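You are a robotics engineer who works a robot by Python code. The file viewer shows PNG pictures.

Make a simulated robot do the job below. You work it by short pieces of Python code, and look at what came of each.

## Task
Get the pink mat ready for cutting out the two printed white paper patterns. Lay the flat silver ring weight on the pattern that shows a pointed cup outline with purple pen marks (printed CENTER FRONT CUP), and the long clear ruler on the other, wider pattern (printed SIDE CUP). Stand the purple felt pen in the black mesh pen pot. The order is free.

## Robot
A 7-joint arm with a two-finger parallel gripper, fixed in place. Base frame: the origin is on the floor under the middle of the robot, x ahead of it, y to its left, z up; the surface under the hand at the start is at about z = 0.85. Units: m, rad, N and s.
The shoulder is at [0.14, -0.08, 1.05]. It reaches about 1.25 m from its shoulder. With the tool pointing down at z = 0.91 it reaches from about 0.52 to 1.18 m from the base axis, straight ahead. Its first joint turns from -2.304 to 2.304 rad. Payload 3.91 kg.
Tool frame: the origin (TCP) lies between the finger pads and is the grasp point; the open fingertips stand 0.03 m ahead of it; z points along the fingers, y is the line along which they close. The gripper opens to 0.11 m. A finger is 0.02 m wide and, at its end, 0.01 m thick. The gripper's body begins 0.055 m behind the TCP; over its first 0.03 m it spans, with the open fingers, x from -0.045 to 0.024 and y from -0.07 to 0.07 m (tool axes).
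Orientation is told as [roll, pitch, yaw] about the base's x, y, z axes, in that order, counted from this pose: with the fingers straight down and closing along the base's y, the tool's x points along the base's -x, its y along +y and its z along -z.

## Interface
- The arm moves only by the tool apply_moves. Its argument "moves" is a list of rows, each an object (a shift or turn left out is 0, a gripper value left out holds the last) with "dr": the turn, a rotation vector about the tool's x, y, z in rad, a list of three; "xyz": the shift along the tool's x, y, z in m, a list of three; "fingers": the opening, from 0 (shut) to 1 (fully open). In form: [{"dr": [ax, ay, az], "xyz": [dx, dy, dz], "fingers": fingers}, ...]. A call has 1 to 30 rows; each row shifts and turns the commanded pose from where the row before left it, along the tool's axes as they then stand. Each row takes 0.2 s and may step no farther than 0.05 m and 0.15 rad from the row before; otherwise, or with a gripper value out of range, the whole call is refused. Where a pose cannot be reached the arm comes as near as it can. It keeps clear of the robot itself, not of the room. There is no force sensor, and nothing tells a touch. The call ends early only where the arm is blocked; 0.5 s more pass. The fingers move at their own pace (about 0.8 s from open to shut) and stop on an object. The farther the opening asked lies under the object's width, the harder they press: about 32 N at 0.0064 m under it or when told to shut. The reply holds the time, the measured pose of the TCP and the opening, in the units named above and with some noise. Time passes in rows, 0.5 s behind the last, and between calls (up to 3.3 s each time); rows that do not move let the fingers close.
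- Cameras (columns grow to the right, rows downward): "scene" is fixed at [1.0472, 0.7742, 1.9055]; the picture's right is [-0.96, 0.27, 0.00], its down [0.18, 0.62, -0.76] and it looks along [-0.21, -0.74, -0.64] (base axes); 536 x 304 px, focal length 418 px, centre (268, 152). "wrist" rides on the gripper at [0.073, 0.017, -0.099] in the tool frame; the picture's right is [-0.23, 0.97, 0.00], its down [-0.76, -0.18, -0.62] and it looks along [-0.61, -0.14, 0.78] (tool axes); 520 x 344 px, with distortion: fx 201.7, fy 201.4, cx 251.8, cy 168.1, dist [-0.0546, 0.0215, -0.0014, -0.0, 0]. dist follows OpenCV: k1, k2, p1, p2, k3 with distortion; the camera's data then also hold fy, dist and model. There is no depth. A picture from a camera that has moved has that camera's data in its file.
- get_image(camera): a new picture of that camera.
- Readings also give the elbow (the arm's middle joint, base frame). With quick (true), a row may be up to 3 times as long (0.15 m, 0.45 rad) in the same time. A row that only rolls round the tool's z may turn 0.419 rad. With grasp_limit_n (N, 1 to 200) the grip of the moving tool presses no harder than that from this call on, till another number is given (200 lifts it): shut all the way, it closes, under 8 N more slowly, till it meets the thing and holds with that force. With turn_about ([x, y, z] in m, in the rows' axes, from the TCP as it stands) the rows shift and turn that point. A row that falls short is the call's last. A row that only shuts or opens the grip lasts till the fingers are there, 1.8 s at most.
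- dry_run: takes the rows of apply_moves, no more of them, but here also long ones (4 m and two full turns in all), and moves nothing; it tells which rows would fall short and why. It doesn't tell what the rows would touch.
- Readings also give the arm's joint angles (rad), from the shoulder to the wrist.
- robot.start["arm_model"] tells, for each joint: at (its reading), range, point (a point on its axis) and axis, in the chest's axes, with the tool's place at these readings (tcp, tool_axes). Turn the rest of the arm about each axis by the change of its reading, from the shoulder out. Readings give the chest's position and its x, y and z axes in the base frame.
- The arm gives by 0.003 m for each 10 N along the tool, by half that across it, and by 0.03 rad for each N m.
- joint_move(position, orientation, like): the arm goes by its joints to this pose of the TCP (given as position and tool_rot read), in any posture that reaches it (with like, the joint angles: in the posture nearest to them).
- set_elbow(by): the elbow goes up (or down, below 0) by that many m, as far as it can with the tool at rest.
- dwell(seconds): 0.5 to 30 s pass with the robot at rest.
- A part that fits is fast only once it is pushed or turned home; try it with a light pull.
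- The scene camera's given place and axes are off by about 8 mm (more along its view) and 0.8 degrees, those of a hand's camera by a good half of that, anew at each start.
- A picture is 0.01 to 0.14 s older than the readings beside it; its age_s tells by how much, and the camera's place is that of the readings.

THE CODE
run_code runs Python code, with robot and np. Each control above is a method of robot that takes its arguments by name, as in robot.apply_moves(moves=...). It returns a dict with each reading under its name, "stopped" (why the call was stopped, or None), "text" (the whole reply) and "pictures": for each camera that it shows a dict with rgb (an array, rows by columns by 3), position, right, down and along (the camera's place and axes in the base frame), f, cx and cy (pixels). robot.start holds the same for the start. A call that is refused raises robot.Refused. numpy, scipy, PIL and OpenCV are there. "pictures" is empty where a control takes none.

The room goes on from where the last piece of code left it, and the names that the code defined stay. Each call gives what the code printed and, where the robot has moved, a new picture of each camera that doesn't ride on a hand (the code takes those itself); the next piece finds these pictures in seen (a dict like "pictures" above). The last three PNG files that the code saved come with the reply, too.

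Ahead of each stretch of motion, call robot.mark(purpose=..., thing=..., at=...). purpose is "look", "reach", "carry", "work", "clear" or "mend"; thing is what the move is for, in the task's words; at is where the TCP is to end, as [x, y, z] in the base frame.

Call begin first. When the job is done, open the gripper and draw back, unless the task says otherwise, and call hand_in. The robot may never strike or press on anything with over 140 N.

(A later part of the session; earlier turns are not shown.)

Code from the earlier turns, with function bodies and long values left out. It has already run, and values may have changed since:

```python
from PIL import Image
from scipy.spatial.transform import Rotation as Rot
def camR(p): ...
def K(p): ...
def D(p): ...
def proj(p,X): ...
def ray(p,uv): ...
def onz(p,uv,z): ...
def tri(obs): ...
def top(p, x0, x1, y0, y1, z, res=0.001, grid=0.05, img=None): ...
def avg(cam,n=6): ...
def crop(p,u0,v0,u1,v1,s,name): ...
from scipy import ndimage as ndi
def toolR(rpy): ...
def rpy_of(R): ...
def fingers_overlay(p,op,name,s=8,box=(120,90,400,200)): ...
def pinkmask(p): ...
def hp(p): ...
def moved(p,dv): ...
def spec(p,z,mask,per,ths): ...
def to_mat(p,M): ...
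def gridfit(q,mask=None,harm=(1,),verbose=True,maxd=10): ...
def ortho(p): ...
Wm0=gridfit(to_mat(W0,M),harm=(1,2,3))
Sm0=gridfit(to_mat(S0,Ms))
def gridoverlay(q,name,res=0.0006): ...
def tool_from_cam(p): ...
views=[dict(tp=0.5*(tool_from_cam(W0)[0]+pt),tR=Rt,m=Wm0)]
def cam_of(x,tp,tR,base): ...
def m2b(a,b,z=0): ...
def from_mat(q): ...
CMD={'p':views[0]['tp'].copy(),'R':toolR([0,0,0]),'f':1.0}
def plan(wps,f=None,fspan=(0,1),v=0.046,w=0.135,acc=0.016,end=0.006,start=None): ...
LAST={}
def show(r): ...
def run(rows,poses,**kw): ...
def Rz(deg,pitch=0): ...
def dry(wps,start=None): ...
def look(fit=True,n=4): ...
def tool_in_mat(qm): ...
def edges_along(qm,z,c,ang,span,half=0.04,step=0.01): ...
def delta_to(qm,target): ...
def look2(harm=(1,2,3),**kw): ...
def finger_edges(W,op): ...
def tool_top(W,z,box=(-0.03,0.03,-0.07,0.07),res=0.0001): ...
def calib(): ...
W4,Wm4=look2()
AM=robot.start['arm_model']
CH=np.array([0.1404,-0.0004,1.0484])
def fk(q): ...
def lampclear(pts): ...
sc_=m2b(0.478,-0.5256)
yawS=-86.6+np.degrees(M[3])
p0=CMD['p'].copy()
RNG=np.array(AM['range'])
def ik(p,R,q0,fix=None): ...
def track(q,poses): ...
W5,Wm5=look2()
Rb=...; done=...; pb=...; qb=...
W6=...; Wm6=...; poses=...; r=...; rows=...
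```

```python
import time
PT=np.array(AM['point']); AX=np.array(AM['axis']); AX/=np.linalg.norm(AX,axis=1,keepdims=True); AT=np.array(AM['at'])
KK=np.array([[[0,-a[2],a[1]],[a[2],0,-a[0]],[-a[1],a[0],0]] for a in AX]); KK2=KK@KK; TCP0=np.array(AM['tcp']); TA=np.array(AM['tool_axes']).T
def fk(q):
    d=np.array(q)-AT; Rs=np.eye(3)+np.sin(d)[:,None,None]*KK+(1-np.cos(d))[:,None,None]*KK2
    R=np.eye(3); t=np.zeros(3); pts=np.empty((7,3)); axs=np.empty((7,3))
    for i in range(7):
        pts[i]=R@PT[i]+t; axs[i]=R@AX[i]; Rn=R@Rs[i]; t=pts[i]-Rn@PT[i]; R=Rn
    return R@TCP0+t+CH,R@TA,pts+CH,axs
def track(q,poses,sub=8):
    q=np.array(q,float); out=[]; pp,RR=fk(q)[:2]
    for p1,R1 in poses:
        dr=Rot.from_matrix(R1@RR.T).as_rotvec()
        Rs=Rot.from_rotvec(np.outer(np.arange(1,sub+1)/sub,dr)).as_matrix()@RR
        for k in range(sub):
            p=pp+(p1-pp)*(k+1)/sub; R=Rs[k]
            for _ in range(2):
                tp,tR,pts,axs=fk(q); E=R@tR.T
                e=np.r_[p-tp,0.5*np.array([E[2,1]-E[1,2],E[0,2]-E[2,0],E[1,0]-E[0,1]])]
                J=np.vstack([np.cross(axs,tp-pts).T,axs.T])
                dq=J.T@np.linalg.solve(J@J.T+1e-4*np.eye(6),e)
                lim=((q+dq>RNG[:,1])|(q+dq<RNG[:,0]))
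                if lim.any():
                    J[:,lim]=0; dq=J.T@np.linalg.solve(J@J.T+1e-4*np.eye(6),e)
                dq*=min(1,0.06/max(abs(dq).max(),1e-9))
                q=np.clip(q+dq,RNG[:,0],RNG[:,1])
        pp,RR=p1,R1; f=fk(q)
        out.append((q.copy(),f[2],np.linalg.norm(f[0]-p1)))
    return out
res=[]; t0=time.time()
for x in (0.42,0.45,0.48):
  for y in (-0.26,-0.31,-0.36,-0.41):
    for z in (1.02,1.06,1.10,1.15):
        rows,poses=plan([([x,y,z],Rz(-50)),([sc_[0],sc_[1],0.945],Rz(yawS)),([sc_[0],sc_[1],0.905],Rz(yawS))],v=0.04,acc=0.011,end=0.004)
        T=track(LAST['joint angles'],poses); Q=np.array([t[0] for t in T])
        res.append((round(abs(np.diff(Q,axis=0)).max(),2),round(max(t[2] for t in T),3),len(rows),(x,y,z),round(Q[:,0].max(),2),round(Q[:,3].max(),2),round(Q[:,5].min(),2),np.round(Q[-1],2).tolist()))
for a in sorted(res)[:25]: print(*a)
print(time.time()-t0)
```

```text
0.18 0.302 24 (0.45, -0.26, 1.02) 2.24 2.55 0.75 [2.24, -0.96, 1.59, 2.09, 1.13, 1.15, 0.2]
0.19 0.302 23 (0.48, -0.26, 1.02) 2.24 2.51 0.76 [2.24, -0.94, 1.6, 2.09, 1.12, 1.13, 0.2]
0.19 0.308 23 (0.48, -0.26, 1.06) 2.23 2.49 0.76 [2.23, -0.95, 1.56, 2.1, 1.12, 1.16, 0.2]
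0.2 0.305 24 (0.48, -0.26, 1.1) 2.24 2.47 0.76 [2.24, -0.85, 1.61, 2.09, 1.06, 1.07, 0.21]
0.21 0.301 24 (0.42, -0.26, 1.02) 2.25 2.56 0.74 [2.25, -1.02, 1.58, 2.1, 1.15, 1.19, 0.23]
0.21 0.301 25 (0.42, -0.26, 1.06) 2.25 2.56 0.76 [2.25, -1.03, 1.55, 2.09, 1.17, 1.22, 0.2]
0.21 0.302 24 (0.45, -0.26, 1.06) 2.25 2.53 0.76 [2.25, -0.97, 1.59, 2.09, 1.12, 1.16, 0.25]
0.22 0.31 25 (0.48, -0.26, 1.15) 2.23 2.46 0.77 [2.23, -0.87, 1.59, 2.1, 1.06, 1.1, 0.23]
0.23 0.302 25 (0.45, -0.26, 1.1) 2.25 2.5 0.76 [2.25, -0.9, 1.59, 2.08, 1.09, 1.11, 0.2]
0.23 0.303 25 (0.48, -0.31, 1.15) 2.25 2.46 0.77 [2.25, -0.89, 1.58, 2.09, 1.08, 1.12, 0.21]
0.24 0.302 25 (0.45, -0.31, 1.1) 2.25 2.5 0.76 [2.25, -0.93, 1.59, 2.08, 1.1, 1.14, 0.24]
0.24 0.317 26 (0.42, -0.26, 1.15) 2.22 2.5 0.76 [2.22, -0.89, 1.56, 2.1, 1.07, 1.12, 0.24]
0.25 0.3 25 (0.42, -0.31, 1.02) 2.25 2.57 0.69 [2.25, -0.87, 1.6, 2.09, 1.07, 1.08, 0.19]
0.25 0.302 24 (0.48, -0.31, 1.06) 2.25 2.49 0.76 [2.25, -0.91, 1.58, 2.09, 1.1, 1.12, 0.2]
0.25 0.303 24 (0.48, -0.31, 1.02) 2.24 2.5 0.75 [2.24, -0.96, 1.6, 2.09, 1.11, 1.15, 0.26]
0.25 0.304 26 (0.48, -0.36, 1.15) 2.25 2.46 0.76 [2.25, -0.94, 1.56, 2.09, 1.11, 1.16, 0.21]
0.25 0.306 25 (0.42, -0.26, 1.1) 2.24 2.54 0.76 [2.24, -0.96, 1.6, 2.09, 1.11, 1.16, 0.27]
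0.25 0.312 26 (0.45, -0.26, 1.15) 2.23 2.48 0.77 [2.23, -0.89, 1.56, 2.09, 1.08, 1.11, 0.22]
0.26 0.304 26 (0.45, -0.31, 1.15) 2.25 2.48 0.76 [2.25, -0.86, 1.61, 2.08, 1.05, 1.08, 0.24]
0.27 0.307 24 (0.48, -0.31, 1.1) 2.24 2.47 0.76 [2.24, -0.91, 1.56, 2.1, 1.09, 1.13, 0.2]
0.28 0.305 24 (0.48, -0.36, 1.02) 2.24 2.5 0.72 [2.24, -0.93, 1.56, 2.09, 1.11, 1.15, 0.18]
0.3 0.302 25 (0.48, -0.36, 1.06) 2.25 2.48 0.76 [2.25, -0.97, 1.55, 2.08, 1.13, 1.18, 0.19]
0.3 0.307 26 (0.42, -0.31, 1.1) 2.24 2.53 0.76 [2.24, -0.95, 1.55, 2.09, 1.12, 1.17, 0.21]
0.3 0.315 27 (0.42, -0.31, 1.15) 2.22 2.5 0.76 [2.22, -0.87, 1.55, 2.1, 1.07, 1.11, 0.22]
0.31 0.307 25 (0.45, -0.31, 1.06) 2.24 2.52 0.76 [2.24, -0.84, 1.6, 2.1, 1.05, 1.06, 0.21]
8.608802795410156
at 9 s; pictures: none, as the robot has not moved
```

```python
ok=[a for a in sorted(res) if a[1]<0.01]
for a in ok: 
    rows,poses=plan([(a[3],Rz(-50)),([sc_[0],sc_[1],0.945],Rz(yawS)),([sc_[0],sc_[1],0.905],Rz(yawS))],v=0.04,acc=0.011,end=0.004)
    print(*a,robot.dry_run(moves=rows)['text'][:60])
print('robot dry run over the grid')
for x in (0.45,0.48,0.51):
  for y in (-0.16,-0.26,-0.36):
    out=[]
    for z in (1.02,1.06,1.10):
        rows,poses=plan([([x,y,z],Rz(-50)),([sc_[0],sc_[1],0.945],Rz(yawS)),([sc_[0],sc_[1],0.905],Rz(yawS))],v=0.04,acc=0.011,end=0.004)
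        t=robot.dry_run(moves=rows)['text']; out.append('ok' if t.startswith('every') else t[t.find('('):][:45])
    print(x,y,out)
```

```text
0.37 0.0 29 (0.42, -0.41, 1.15) 2.21 2.49 0.76 [0.9, 0.88, 0.7, 1.55, -0.65, 0.96, 1.52] every row is in reach
0.43 0.0 26 (0.48, -0.41, 1.1) 2.25 2.47 0.76 [0.89, 0.87, 0.68, 1.55, -0.63, 0.95, 1.5] every row is in reach
0.43 0.006 27 (0.42, -0.41, 1.02) 2.25 2.54 0.65 [0.87, 0.86, 0.65, 1.55, -0.61, 0.94, 1.49] every row is in reach
0.45 0.0 27 (0.45, -0.41, 1.1) 2.25 2.49 0.76 [0.89, 0.87, 0.69, 1.55, -0.64, 0.95, 1.51] every row is in reach
0.46 0.004 28 (0.42, -0.36, 1.15) 2.07 2.5 0.76 [0.91, 0.88, 0.71, 1.55, -0.66, 0.96, 1.52] every row is in reach
0.46 0.005 27 (0.45, -0.36, 1.15) 2.24 2.47 0.76 [0.91, 0.88, 0.71, 1.55, -0.66, 0.96, 1.52] every row is in reach
0.49 0.0 27 (0.42, -0.41, 1.06) 2.25 2.53 0.75 [0.89, 0.87, 0.68, 1.55, -0.63, 0.95, 1.5] every row is in reach
0.5 0.0 28 (0.42, -0.41, 1.1) 2.19 2.51 0.76 [0.9, 0.87, 0.69, 1.55, -0.64, 0.96, 1.51] every row is in reach
0.5 0.001 26 (0.45, -0.36, 1.06) 2.24 2.51 0.76 [0.89, 0.87, 0.68, 1.55, -0.63, 0.95, 1.5] every row is in reach
0.51 0.003 27 (0.45, -0.41, 1.06) 2.25 2.5 0.75 [0.88, 0.87, 0.67, 1.55, -0.62, 0.95, 1.5] every row is in reach
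0.52 0.0 28 (0.45, -0.41, 1.15) 2.24 2.47 0.76 [0.9, 0.88, 0.7, 1.55, -0.65, 0.96, 1.52] every row is in reach
0.56 0.009 26 (0.45, -0.36, 1.1) 2.16 2.49 0.76 [0.9, 0.88, 0.7, 1.55, -0.65, 0.96, 1.51] every row is in reach
0.61 0.0 27 (0.48, -0.41, 1.15) 2.23 2.46 0.76 [0.9, 0.88, 0.7, 1.55, -0.65, 0.96, 1.52] every row is in reach
0.62 0.0 27 (0.42, -0.36, 1.1) 2.2 2.52 0.76 [0.9, 0.88, 0.7, 1.55, -0.65, 0.96, 1.51] every row is in reach
0.67 0.0 26 (0.42, -0.36, 1.02) 2.25 2.55 0.68 [0.88, 0.87, 0.66, 1.55, -0.62, 0.95, 1.49] every row is in reach
0.7 0.0 26 (0.42, -0.36, 1.06) 2.25 2.54 0.76 [0.89, 0.87, 0.68, 1.55, -0.64, 0.95, 1.51] every row is in reach
robot dry run over the grid
0.45 -0.16 ['(row 6: joint 4 at its end (1 is at the shoul', 'ok', 'ok']
0.45 -0.26 ['ok', 'ok', 'ok']
0.45 -0.36 ['(row 11: joint 1 at its end (1 is at the shou', 'ok', 'ok']
0.48 -0.16 ['ok', 'ok', 'ok']
0.48 -0.26 ['(row 10: joint 1 at its end (1 is at the shou', 'ok', 'ok']
0.48 -0.36 ['(row 10: joint 1 at its end (1 is at the shou', 'ok', 'ok']
0.51 -0.16 ['(row 10: joint 1 at its end (1 is at the shou', 'ok', 'ok']
0.51 -0.26 ['(row 10: joint 1 at its end (1 is at the shou', 'ok', 'ok']
0.51 -0.36 ['(row 10: joint 1 at its end (1 is at the shou', '(row 11: joint 1 at its end (1 is at the shou', 'ok']
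at 9 s; pictures: scene
```

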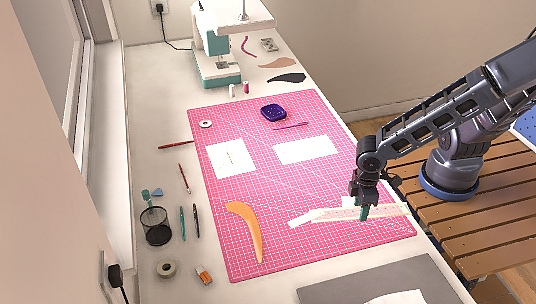

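```python
res=[]
for x in (0.43,0.45,0.47):
  for y in (-0.36,-0.39,-0.42):
    for z in (1.07,1.10,1.13):
      for yw in (-45,-70):
        rows,poses=plan([([x,y,z],Rz(yw)),([sc_[0],sc_[1],0.945],Rz(yawS)),([sc_[0],sc_[1],0.905],Rz(yawS))],v=0.04,acc=0.011,end=0.004)
        T=track(LAST['joint angles'],poses,sub=12); Q=np.array([t[0] for t in T])
        res.append((round(Q[:,0].max(),2),round(abs(np.diff(Q,axis=0)).max(),2),round(max(t[2] for t in T),3),len(rows),(x,y,z),yw))
for a in [a for a in sorted(res) if a[2]<0.01][:16]: print(*a)
rows,poses=plan([([0.44,-0.38,1.11],Rz(-55)),([sc_[0],sc_[1],0.945],Rz(yawS)),([sc_[0],sc_[1],0.905],Rz(yawS))],v=0.04,acc=0.011,end=0.004)
T=track(LAST['joint angles'],poses,sub=12)
for (q,pts,e),(p,R) in zip(T,poses): print('  ',np.round(p,2),np.round(q,2),np.round(pts[3],2),round(e,3),lampclear(pts)[0])
```

```text
2.06 0.52 0.001 27 (0.43, -0.36, 1.13) -45
2.12 0.55 0.004 27 (0.45, -0.36, 1.13) -45
2.13 0.63 0.0 26 (0.45, -0.36, 1.1) -45
2.16 0.57 0.0 27 (0.45, -0.39, 1.13) -45
2.2 0.54 0.0 27 (0.43, -0.39, 1.07) -45
2.21 0.5 0.0 28 (0.43, -0.39, 1.13) -45
2.21 0.62 0.0 27 (0.43, -0.36, 1.1) -45
2.21 0.62 0.003 27 (0.43, -0.36, 1.13) -70
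2.22 0.5 0.0 28 (0.43, -0.42, 1.1) -45
2.22 0.63 0.0 27 (0.47, -0.39, 1.13) -45
2.23 0.71 0.0 26 (0.43, -0.36, 1.07) -45
2.23 0.71 0.006 26 (0.45, -0.36, 1.1) -70
2.24 0.53 0.0 27 (0.47, -0.42, 1.13) -45
2.24 0.58 0.0 27 (0.43, -0.39, 1.1) -45
2.24 0.65 0.0 27 (0.43, -0.39, 1.07) -70
2.24 0.66 0.0 26 (0.47, -0.39, 1.1) -45
   [0.56 0.03 0.98] [ 1.69 -0.49  1.76  2.42  0.74  0.76 -0.28] [0.21 0.18 1.52] 0.0 0.406
   [0.55 0.01 0.98] [ 1.68 -0.48  1.72  2.44  0.72  0.77 -0.27] [0.21 0.17 1.53] 0.0 0.396
   [ 0.54 -0.01  0.99] [ 1.68 -0.46  1.65  2.46  0.69  0.77 -0.27] [0.21 0.16 1.53] 0.0 0.38
   [ 0.53 -0.05  1.  ] [ 1.67 -0.45  1.56  2.48  0.66  0.79 -0.26] [0.21 0.15 1.54] 0.0 0.361
   [ 0.52 -0.09  1.02] [ 1.68 -0.44  1.47  2.49  0.62  0.8  -0.27] [0.21 0.14 1.54] 0.0 0.343
   [ 0.51 -0.12  1.03] [ 1.7  -0.43  1.38  2.5   0.59  0.82 -0.27] [0.21 0.13 1.54] 0.0 0.325
   [ 0.5  -0.16  1.04] [ 1.73 -0.42  1.31  2.49  0.56  0.85 -0.28] [0.22 0.12 1.55] 0.0 0.308
   [ 0.49 -0.19  1.05] [ 1.78 -0.41  1.26  2.48  0.53  0.87 -0.29] [0.22 0.11 1.55] 0.0 0.293
   [ 0.48 -0.23  1.06] [ 1.84 -0.4   1.22  2.46  0.49  0.88 -0.29] [0.23 0.1  1.55] 0.0 0.28
   [ 0.47 -0.27  1.07] [ 1.91 -0.38  1.2   2.44  0.46  0.9  -0.28] [0.24 0.08 1.56] 0.0 0.267
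   [ 0.46 -0.3   1.08] [ 1.98 -0.36  1.19  2.41  0.42  0.92 -0.27] [0.25 0.06 1.56] 0.0 0.257
   [ 0.45 -0.34  1.1 ] [ 2.08 -0.32  1.21  2.37  0.38  0.93 -0.23] [0.25 0.04 1.57] 0.0 0.248
   [ 0.47 -0.37  1.1 ] [ 2.25 -0.25  1.38  2.3   0.31  0.91 -0.09] [ 0.25 -0.01  1.58] 0.0 0.223
   [ 0.5  -0.39  1.09] [ 1.96  0.17  1.35  2.25 -0.22  0.87  0.56] [ 0.14 -0.19  1.58] 0.0 0.189
   [ 0.54 -0.39  1.07] [ 1.75  0.27  1.21  2.2  -0.34  0.87  0.76] [ 0.15 -0.25  1.56] 0.0 0.16
   [ 0.57 -0.4   1.06] [ 1.59  0.35  1.12  2.14 -0.42  0.88  0.91] [ 0.18 -0.29  1.55] 0.0 0.137
   [ 0.61 -0.4   1.04] [ 1.47  0.42  1.04  2.09 -0.48  0.89  1.03] [ 0.2  -0.32  1.53] 0.0 0.121
   [ 0.65 -0.4   1.03] [ 1.36  0.49  0.98  2.02 -0.52  0.9   1.13] [ 0.23 -0.34  1.51] 0.0 0.114
   [ 0.68 -0.41  1.02] [ 1.27  0.55  0.92  1.95 -0.55  0.91  1.22] [ 0.27 -0.36  1.5 ] 0.0 0.106
   [ 0.72 -0.41  1.  ] [ 1.19  0.61  0.88  1.88 -0.58  0.93  1.29] [ 0.3  -0.38  1.48] 0.0 0.099
   [ 0.75 -0.42  0.99] [ 1.11  0.67  0.84  1.8  -0.6   0.95  1.35] [ 0.33 -0.39  1.46] 0.0 0.092
   [ 0.79 -0.42  0.97] [ 1.04  0.72  0.8   1.72 -0.62  0.96  1.41] [ 0.36 -0.39  1.43] 0.0 0.088
   [ 0.82 -0.43  0.96] [ 0.98  0.78  0.77  1.64 -0.63  0.99  1.46] [ 0.39 -0.4   1.41] 0.0 0.085
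   [ 0.85 -0.43  0.95] [ 0.94  0.82  0.74  1.57 -0.63  1.    1.49] [ 0.41 -0.4   1.39] 0.0 0.087
   [ 0.86 -0.43  0.93] [ 0.92  0.86  0.73  1.55 -0.65  0.99  1.51] [ 0.43 -0.4   1.38] 0.0 0.095
   [ 0.86 -0.43  0.91] [ 0.91  0.87  0.72  1.55 -0.66  0.97  1.52] [ 0.43 -0.41  1.37] 0.0 0.1
   [ 0.86 -0.43  0.9 ] [ 0.91  0.88  0.71  1.55 -0.66  0.96  1.52] [ 0.43 -0.41  1.37] 0.0 0.103
at 9 s; pictures: none, as the robot has not moved
```

```python
rows,poses=plan([([0.448,-0.36,1.118],Rz(-45)),([sc_[0],sc_[1],0.935],Rz(yawS)),([sc_[0],sc_[1],0.902],Rz(yawS))],v=0.04,acc=0.011,end=0.004)
T=track(LAST['joint angles'],poses,sub=12); Q=np.array([t[0] for t in T])
dr_=robot.dry_run(moves=rows)['text']
print(len(rows),Q[:,0].max(),max(t[2] for t in T),min(lampclear(t[1])[0] for t in T),np.round(Q[-1],2),dr_)
if dr_.startswith('every') and max(t[2] for t in T)<0.01:
    r=run(rows,poses)
    W6,Wm6=look2()
    crop(W6,0,0,520,344,3,'w.png')
    Image.fromarray(top(Wm6,0.33,0.66,-0.85,-0.35,0,res=0.0004,grid=0.05)).save('tw.png')
```

```text
26 2.24337817353996 0.001431162616558541 0.089 [ 0.89  0.88  0.68  1.55 -0.64  0.95  1.51] every row is in reach
t 15.3 pos [0.8649, -0.4317, 0.8998] rot [0.0, 0.0, -1.51] open 0.05 stopped None
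  cmd [ 0.8637 -0.4314  0.902 ] [ 0.     0.    -1.511] err mm [ 1.2 -0.3 -2.2] elbow [0.4418, -0.4001, 1.3685] q [0.88, 0.874, 0.663, 1.546, -0.621, 0.941, 1.494]
tool from cam [ 0.8629 -0.4326  0.8994] [-1.0000e-03  1.3000e-03 -1.5103e+00]
score 14.34 shift [1.63 0.58 0.64] dpos mm [1.52 0.81 0.62] rot mrad [-0.85 -0.32  0.73]
tool in mat [ 0.4789 -0.526   0.0471] [-7.0000e-04  5.0000e-04 -1.5097e+00] base [ 0.8645 -0.4319  0.9001]
at 15 s; pictures: scene, w.png, tw.png
```

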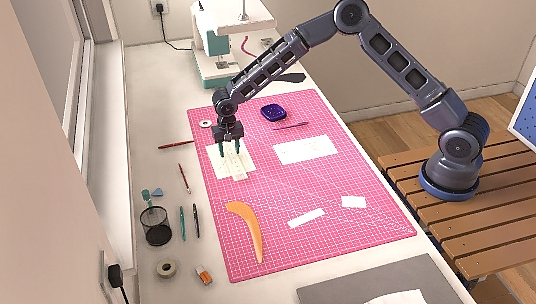

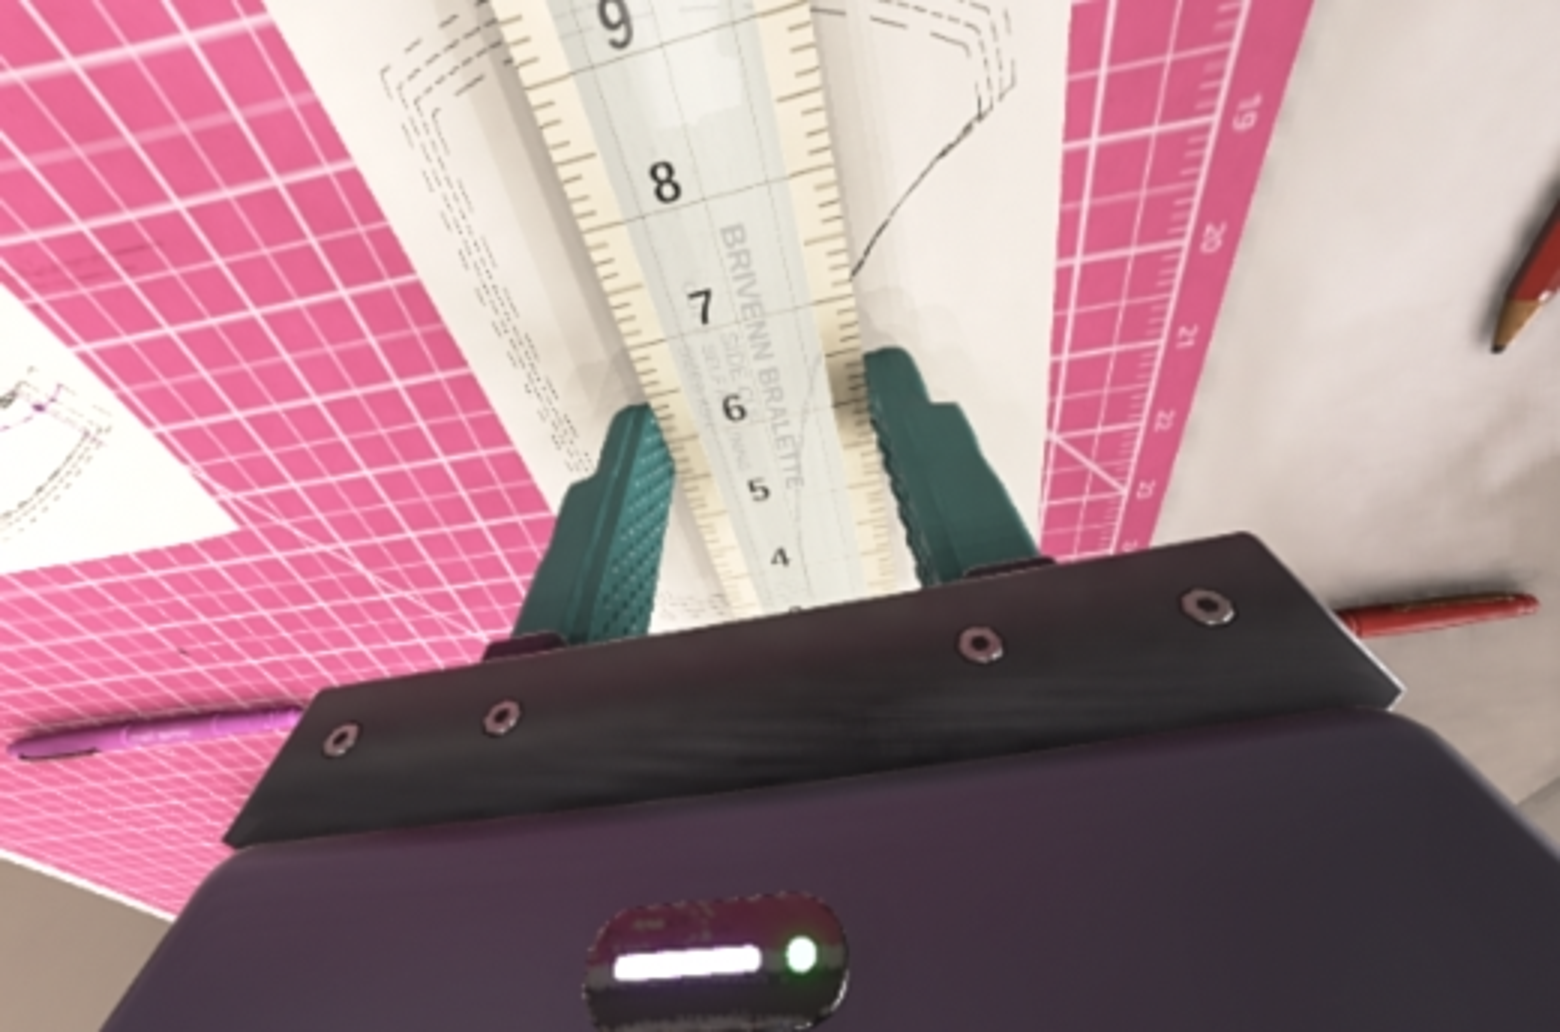

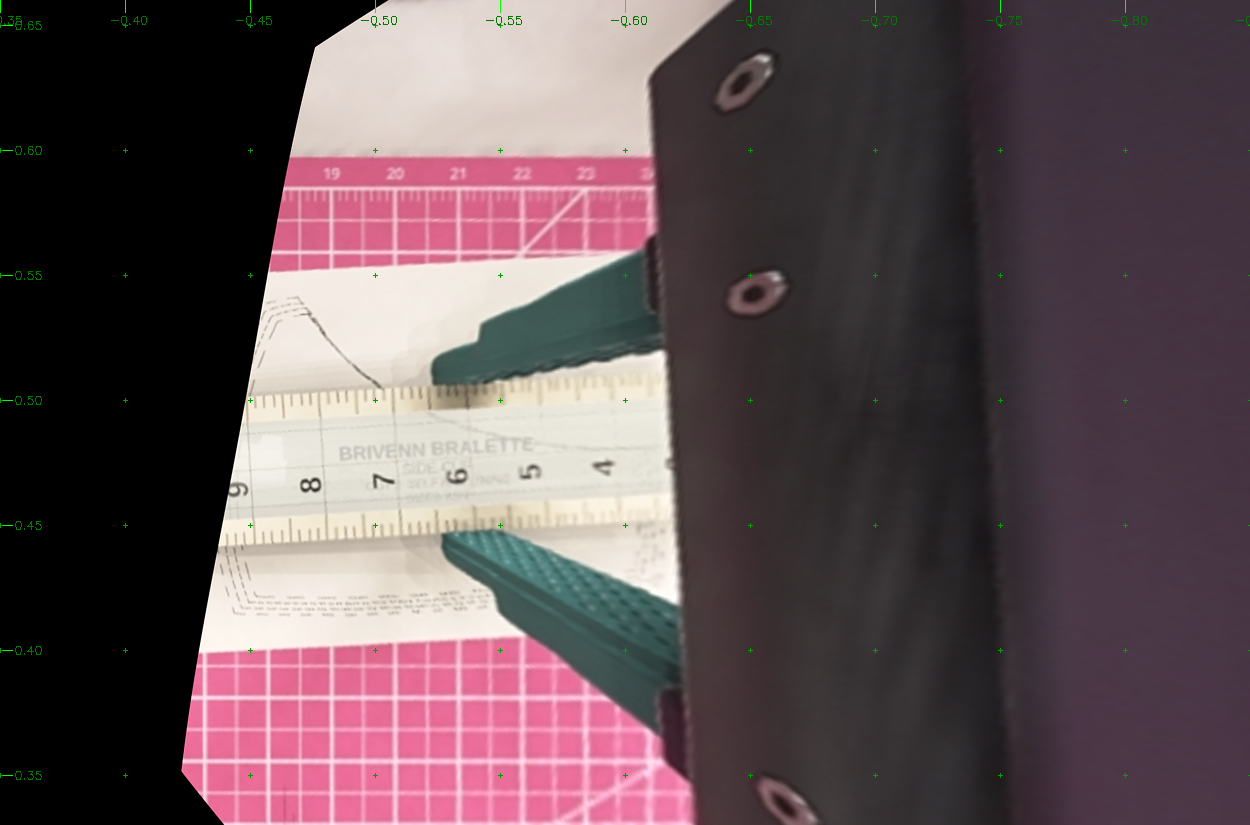

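```python
views.append(dict(tp=0.5*(W6['tp']+np.array(LAST['position'])),tR=Rot.from_matrix([W6['tR'],toolR(LAST['tool_rot'])]).mean().as_matrix(),m=Wm6))
tgt=CMD['p']+[0,0,-0.0162]
rows,poses=plan([(tgt,CMD['R'])],acc=0.004,end=0.002)
r=run(rows,poses)
W7,Wm7=look2()
h=tool_in_mat(Wm7)[0][2]
if h<0.0318:
    robot.mark(purpose='clear',thing='long clear ruler',at=[0.8645,-0.432,0.884])
    r=robot.apply_moves(moves=[{'fingers':0.078/0.11}]); CMD['f']=0.078/0.11; show(r)
    W7,Wm7=look2()
crop(W7,0,0,520,344,3,'w.png')
ringb=m2b(0.533,-0.763)
rows,poses=plan([(CMD['p']+[0,0,0.035],CMD['R']),([ringb[0],ringb[1],0.917],Rz(-65))],v=0.04,acc=0.011,end=0.004)
T=track(LAST['joint angles'],poses)
for (q,pts,e),(p,R) in zip(T,poses): print('  ',np.round(p,2),np.round(q,2),np.round(pts[3],2),round(e,3),lampclear(pts))
```

```text
t 16.5 pos [0.8636, -0.4306, 0.8851] rot [0.0, 0.0, -1.51] open 0.05 stopped None
  cmd [ 0.8637 -0.4314  0.8858] [ 0.     0.    -1.511] err mm [-0.1  0.8 -0.7] elbow [0.4435, -0.4019, 1.3619] q [0.871, 0.888, 0.648, 1.552, -0.628, 0.92, 1.499]
tool from cam [ 0.8637 -0.4319  0.8834] [-2.7000e-03  2.0000e-04 -1.5108e+00]
score 13.7 shift [0.08 0.09 1.53] dpos mm [-0.31  0.45  1.71] rot mrad [-1.07 -1.98  1.71]
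tool in mat [ 0.4781 -0.5257  0.0322] [-8.0000e-04 -1.0000e-03 -1.5092e+00] base [ 0.8638 -0.4316  0.8852]
   [ 0.86 -0.43  0.89] [ 0.87  0.88  0.65  1.55 -0.62  0.93  1.5 ] [ 0.44 -0.4   1.37] 0.0 (np.float64(0.106), array([ 0.67, -0.47,  1.33]))
   [ 0.86 -0.44  0.91] [ 0.88  0.86  0.67  1.54 -0.61  0.96  1.47] [ 0.44 -0.4   1.37] 0.0 (np.float64(0.099), array([ 0.67, -0.47,  1.33]))
   [ 0.87 -0.46  0.92] [ 0.9   0.88  0.68  1.49 -0.61  1.    1.4 ] [ 0.43 -0.41  1.37] 0.0 (np.float64(0.091), array([ 0.67, -0.47,  1.33]))
   [ 0.88 -0.5   0.92] [ 0.92  0.92  0.69  1.41 -0.63  1.04  1.3 ] [ 0.44 -0.42  1.35] 0.0 (np.float64(0.085), array([ 0.66, -0.49,  1.32]))
   [ 0.89 -0.53  0.92] [ 0.93  0.96  0.69  1.32 -0.64  1.08  1.2 ] [ 0.44 -0.44  1.33] 0.0 (np.float64(0.082), array([ 0.65, -0.52,  1.31]))
   [ 0.9  -0.57  0.92] [ 0.94  1.01  0.7   1.23 -0.65  1.13  1.09] [ 0.44 -0.45  1.31] 0.0 (np.float64(0.082), array([ 0.64, -0.54,  1.3 ]))
   [ 0.9  -0.6   0.92] [ 0.94  1.06  0.71  1.13 -0.66  1.17  0.99] [ 0.45 -0.46  1.28] 0.0 (np.float64(0.085), array([ 0.64, -0.56,  1.29]))
   [ 0.91 -0.63  0.92] [ 0.94  1.1   0.71  1.04 -0.67  1.21  0.91] [ 0.46 -0.46  1.26] 0.0 (np.float64(0.087), array([ 0.64, -0.56,  1.29]))
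   [ 0.91 -0.65  0.92] [ 0.93  1.13  0.72  0.97 -0.68  1.25  0.84] [ 0.46 -0.47  1.25] 0.0 (np.float64(0.091), array([ 0.63, -0.58,  1.28]))
   [ 0.92 -0.66  0.92] [ 0.93  1.15  0.72  0.91 -0.68  1.27  0.8 ] [ 0.47 -0.47  1.24] 0.0 (np.float64(0.094), array([ 0.63, -0.58,  1.28]))
   [ 0.92 -0.67  0.92] [ 0.92  1.17  0.72  0.88 -0.68  1.28  0.77] [ 0.47 -0.47  1.23] 0.0 (np.float64(0.097), array([ 0.63, -0.58,  1.28]))
at 16 s; pictures: scene, w.png
```

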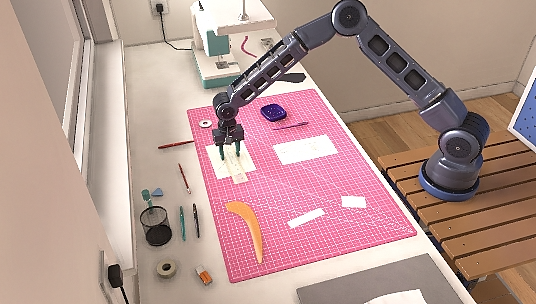

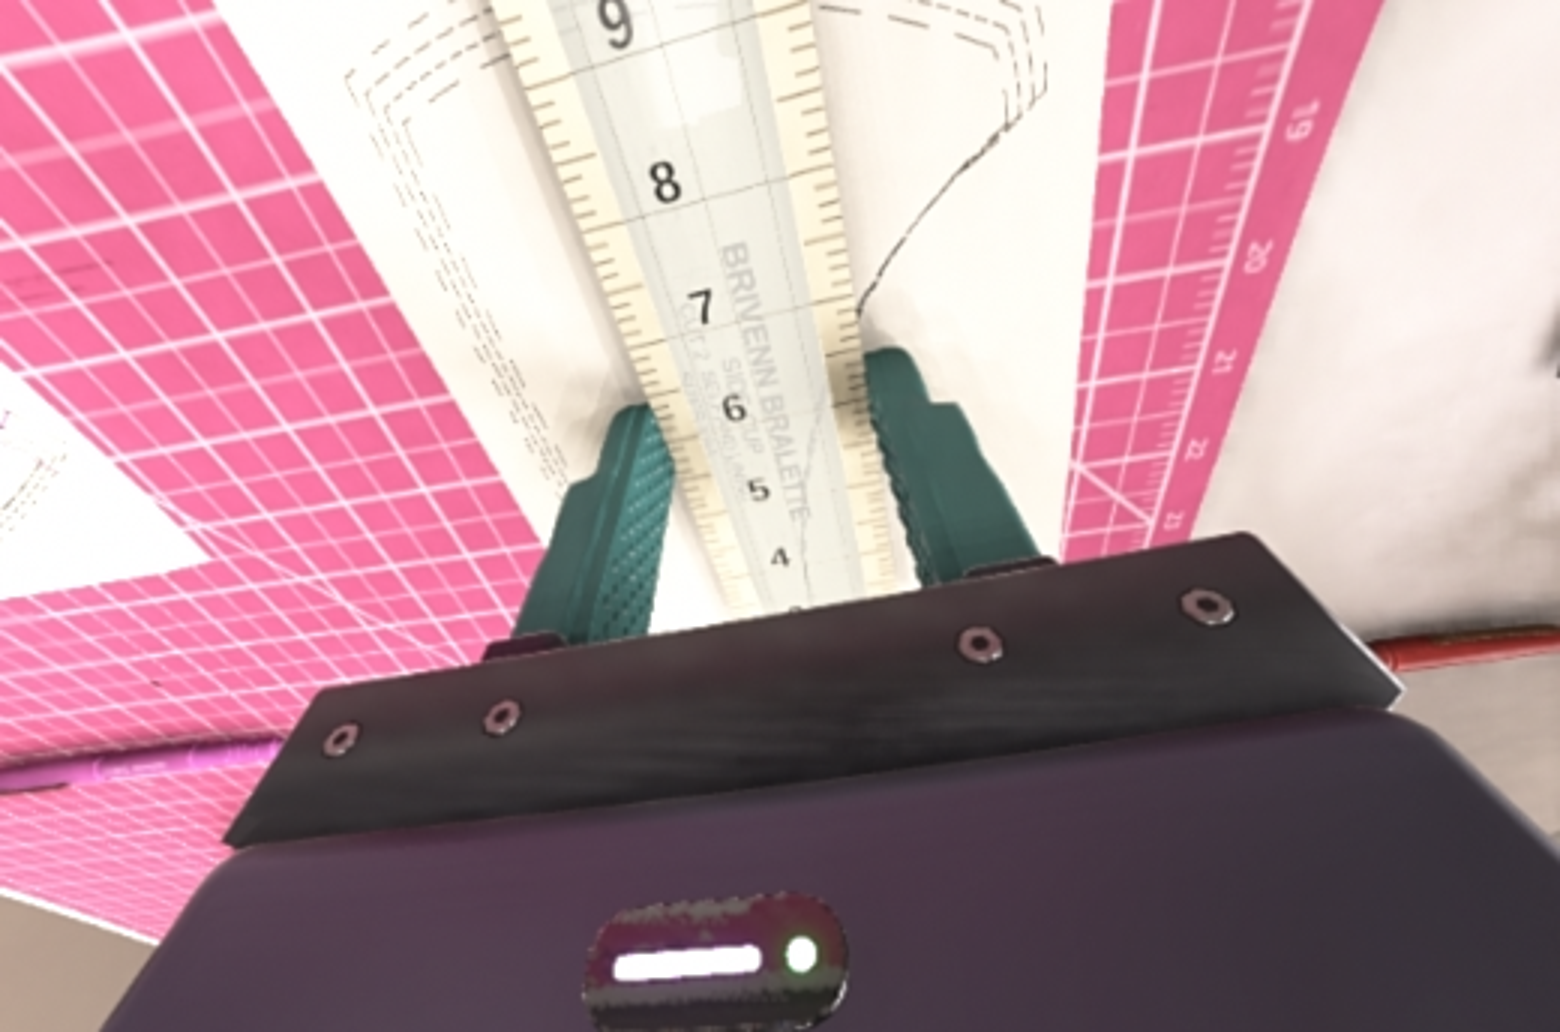

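```python
def edge_a(qm,z,b0,b1,a0,a1,sign):
    t=np.arange(a0,a1,0.0001); out=[]
    for b in np.linspace(b0,b1,25):
        uv=proj(qm,np.c_[t,np.full(len(t),b),np.full(len(t),z)])
        pr=ndi.map_coordinates(qm['rgb'][...,1].astype(float),[uv[:,1],uv[:,0]],order=1)
        g=ndi.gaussian_filter1d(pr,6,order=1)*sign; out.append(t[np.argmax(g)])
    return np.median(out)
for z in (0,0.001,0.002):
    print(z,'CF far edge',[round(edge_a(q,z,-0.545,-0.52,0.292,0.312,-1),4) for q in (Wm0,Wm6,Wm7,Sm0)],'side near edge',[round(edge_a(q,z,-0.56,-0.47,0.392,0.412,1),4) for q in (Wm0,Sm0)],[round(edge_a(q,z,-0.54,-0.49,0.392,0.412,1),4) for q in (Wm6,Wm7)])
Image.fromarray(np.hstack([tool_top(W5,0.027,(-0.07,0.07,-0.04,0.04),0.00015),tool_top(W7,0.027,(-0.07,0.07,-0.04,0.04),0.00015)])).save('f1.png')
```

```text
0 CF far edge [np.float64(0.3032), np.float64(0.3007), np.float64(0.3008), np.float64(0.3069)] side near edge [np.float64(0.4023), np.float64(0.4016)] [np.float64(0.4033), np.float64(0.4032)]
0.001 CF far edge [np.float64(0.3029), np.float64(0.3019), np.float64(0.3022), np.float64(0.3067)] side near edge [np.float64(0.4016), np.float64(0.4019)] [np.float64(0.4039), np.float64(0.4039)]
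0.002 CF far edge [np.float64(0.302), np.float64(0.3032), np.float64(0.3036), np.float64(0.3071)] side near edge [np.float64(0.4007), np.float64(0.4023)] [np.float64(0.4045), np.float64(0.4046)]
at 16 s; pictures: f1.png
```

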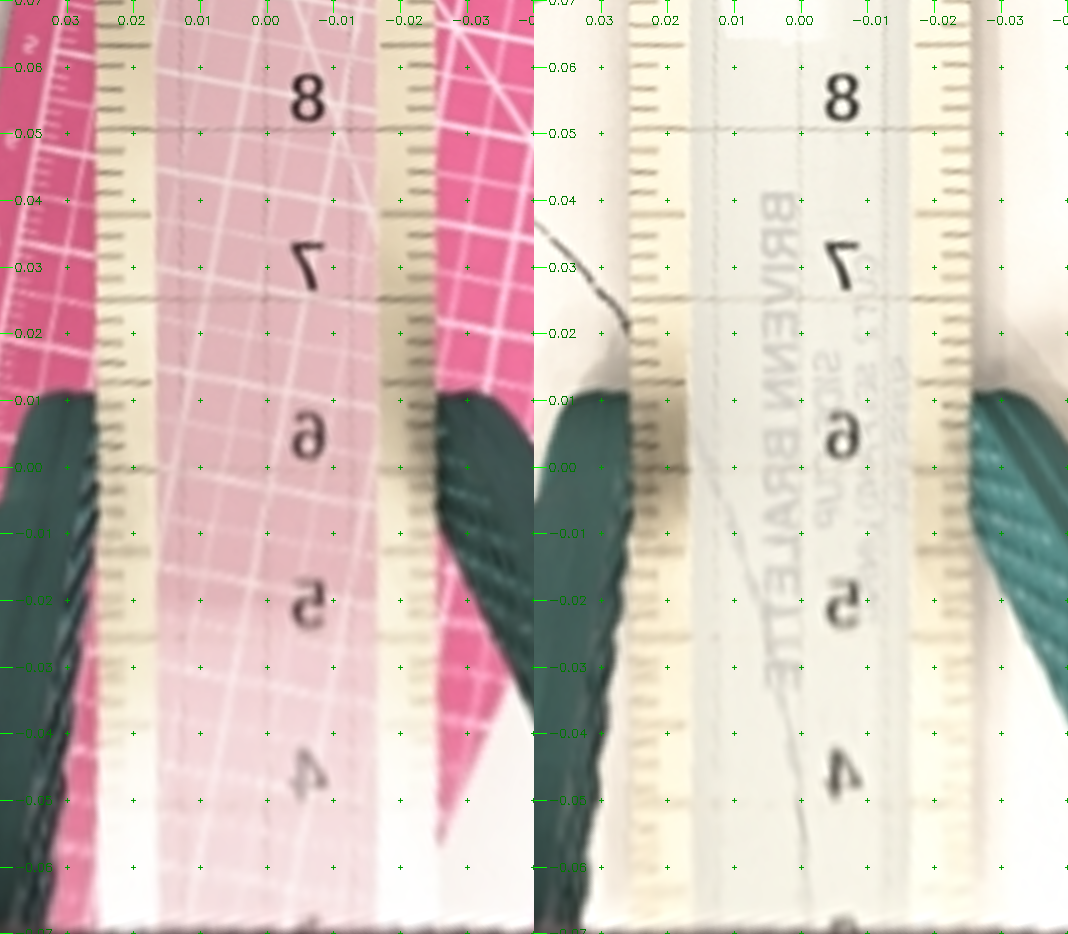

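```python
robot.mark(purpose='clear',thing='long clear ruler',at=[0.864,-0.4315,0.8845])
rows,poses=plan([(CMD['p']+[0,0,-0.0008],CMD['R'])],acc=0.02,end=0.01)
rows.append({'fingers':0.078/0.11})
r=run(rows,poses)
if r['opening']>0.07:
    robot.mark(purpose='reach',thing='flat silver ring weight',at=[float(ringb[0]),float(ringb[1]),0.8845])
    rows,poses=plan([(CMD['p']+[0,0,0.036],CMD['R']),([ringb[0],ringb[1],0.917],Rz(-65))],v=0.04,acc=0.011,end=0.004)
    r=run(rows,poses)
W8,Wm8=look2()
crop(W8,0,0,520,344,3,'w.png')
Image.fromarray(top(Wm8,0.43,0.63,-0.88,-0.62,0,res=0.0002,grid=0.02)).save('tw.png')
```

```text
t 17.3 pos [0.8639, -0.4312, 0.8838] rot [0.0, 0.0, -1.51] open 0.078 stopped None
  cmd [ 0.8637 -0.4314  0.885 ] [ 0.     0.    -1.511] err mm [ 0.2  0.2 -1.2] elbow [0.4435, -0.4019, 1.3619] q [0.873, 0.888, 0.648, 1.553, -0.628, 0.918, 1.499]
t 20.1 pos [0.9167, -0.6689, 0.9151] rot [-0.001, -0.001, -1.136] open 0.078 stopped None
  cmd [ 0.9187 -0.6688  0.917 ] [ 0.     0.    -1.134] err mm [-2.  -0.1 -1.9] elbow [0.4718, -0.4699, 1.2328] q [0.922, 1.164, 0.709, 0.888, -0.677, 1.278, 0.771]
tool from cam [ 0.917  -0.669   0.9156] [-0.0054 -0.0013 -1.1344]
score 13.44 shift [ 0.36 -0.32  0.3 ] dpos mm [ 0.01 -0.61  0.58] rot mrad [ 1.47 -2.47 -0.81]
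tool in mat [ 0.5315 -0.7637  0.0631] [-2.5000e-03 -1.0000e-03 -1.1354e+00] base [ 0.9172 -0.6695  0.9161]
at 20 s; pictures: scene, w.png, tw.png
```

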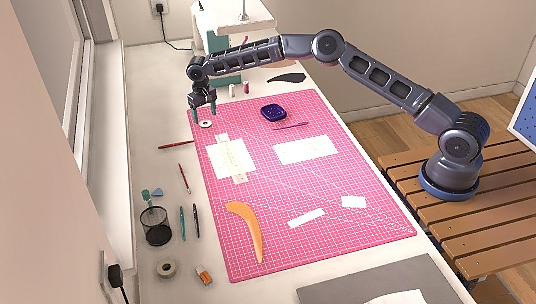

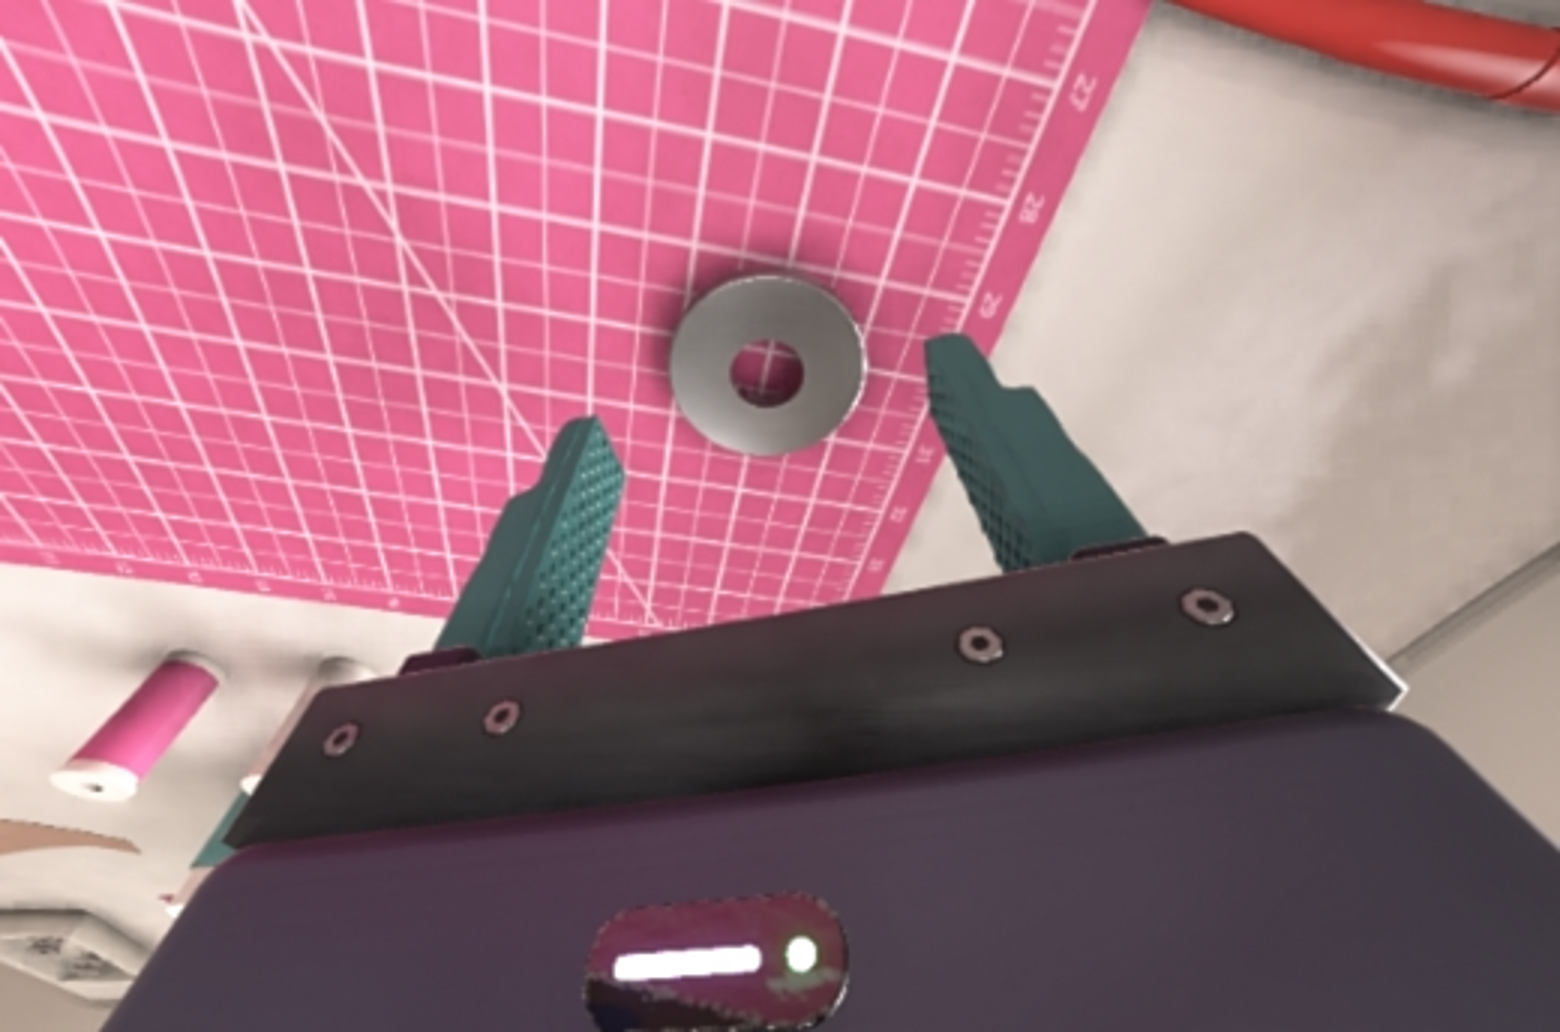

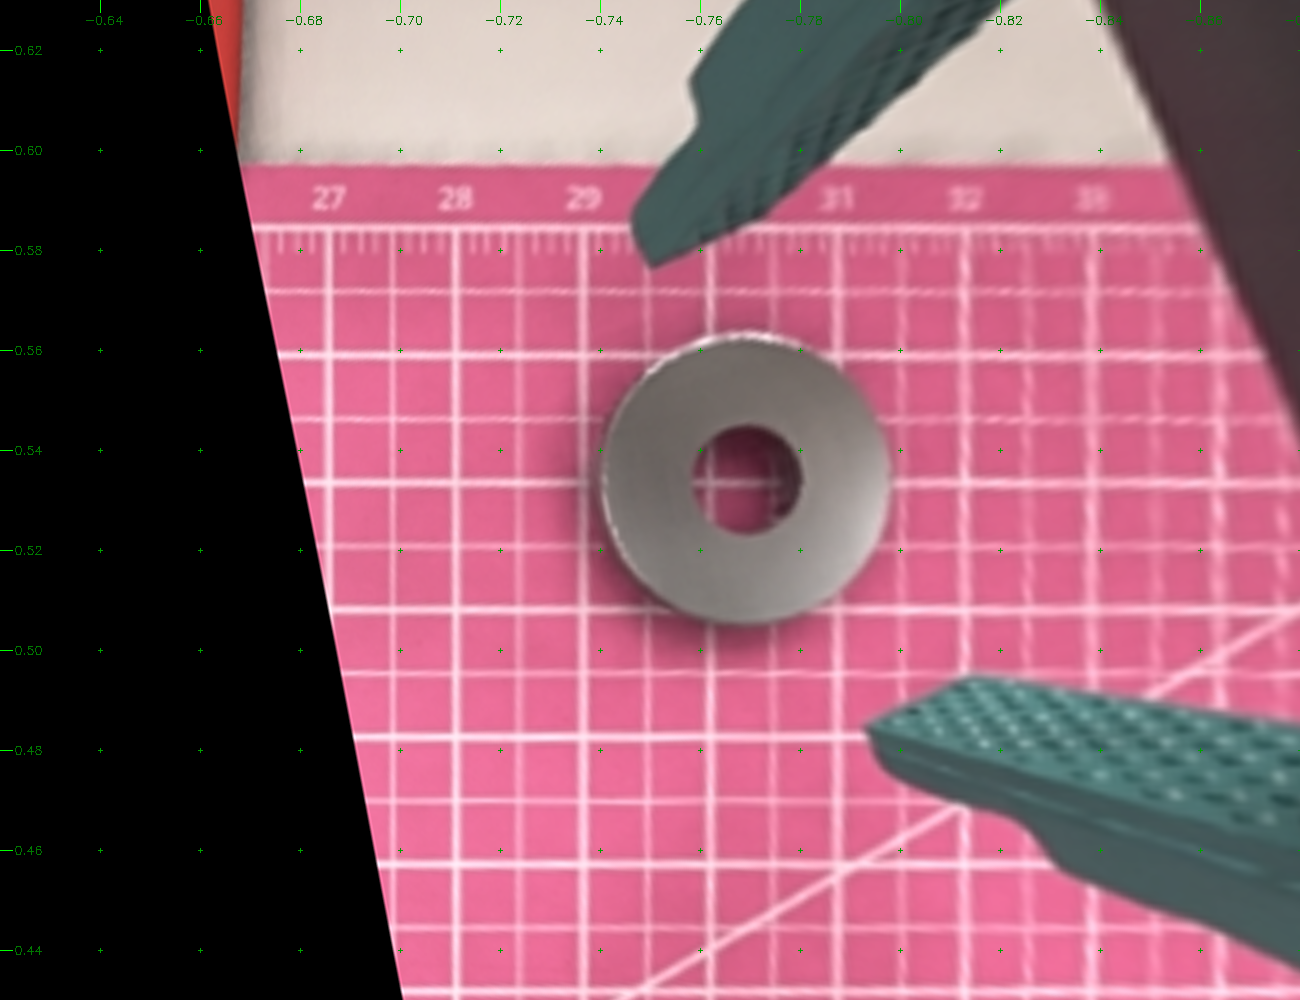

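```python
uvw=proj(Wm8,[0.5342,-0.7694,0])[0]; uvs=proj(Sm0,[0.5318,-0.774,0])[0]
print(tri([(Wm8,uvw),(Sm0,uvs)]))
rm=onz(Wm8,[uvw],0.008)[0]; print(rm)
tgt=CMD['p']+delta_to(Wm8,[rm[0],rm[1],0.0308])
robot.mark(purpose='reach',thing='flat silver ring weight',at=[float(x) for x in m2b(rm[0],rm[1],0.031)])
rows,poses=plan([(tgt+[0,0,0.016],CMD['R']),(tgt,CMD['R'])],acc=0.005,end=0.002)
r=run(rows,poses)
W9,Wm9=look2()
h=tool_in_mat(Wm9)[0]
if h[2]<0.033 and np.linalg.norm(h[:2]-rm[:2])<0.003:
    r=robot.apply_moves(moves=[{'fingers':0.0}],grasp_limit_n=22); CMD['f']=0; show(r)
    W9,Wm9=look2()
crop(W9,0,0,520,344,3,'w.png')
Image.fromarray(top(Wm0,0.04,0.33,-0.58,-0.38,0.0005,res=0.0003,grid=0.02)).save('tw.png')
```

```text
[ 0.53302077 -0.766484    0.00564778]
[ 0.53324351 -0.76554741  0.008     ]
t 21.4 pos [0.9192, -0.6703, 0.8844] rot [-0.001, -0.002, -1.136] open 0.078 stopped None
  cmd [ 0.9204 -0.6707  0.8847] [ 0.     0.    -1.134] err mm [-1.2  0.4 -0.3] elbow [0.4746, -0.4728, 1.212] q [0.92, 1.203, 0.716, 0.881, -0.702, 1.251, 0.778]
tool from cam [ 0.9181 -0.6718  0.8833] [-0.0056 -0.0027 -1.1336]
score 3.42 shift [-17.38 -12.77 -17.84] dpos mm [-14.07  -1.34 -25.59] rot mrad [-101.52   13.18  -24.  ]
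tool in mat [ 0.5152 -0.7775  0.0125] [-0.0597 -0.0897 -1.1553] base [ 0.9009 -0.6834  0.8655]
at 21 s; pictures: scene, w.png, tw.png
```

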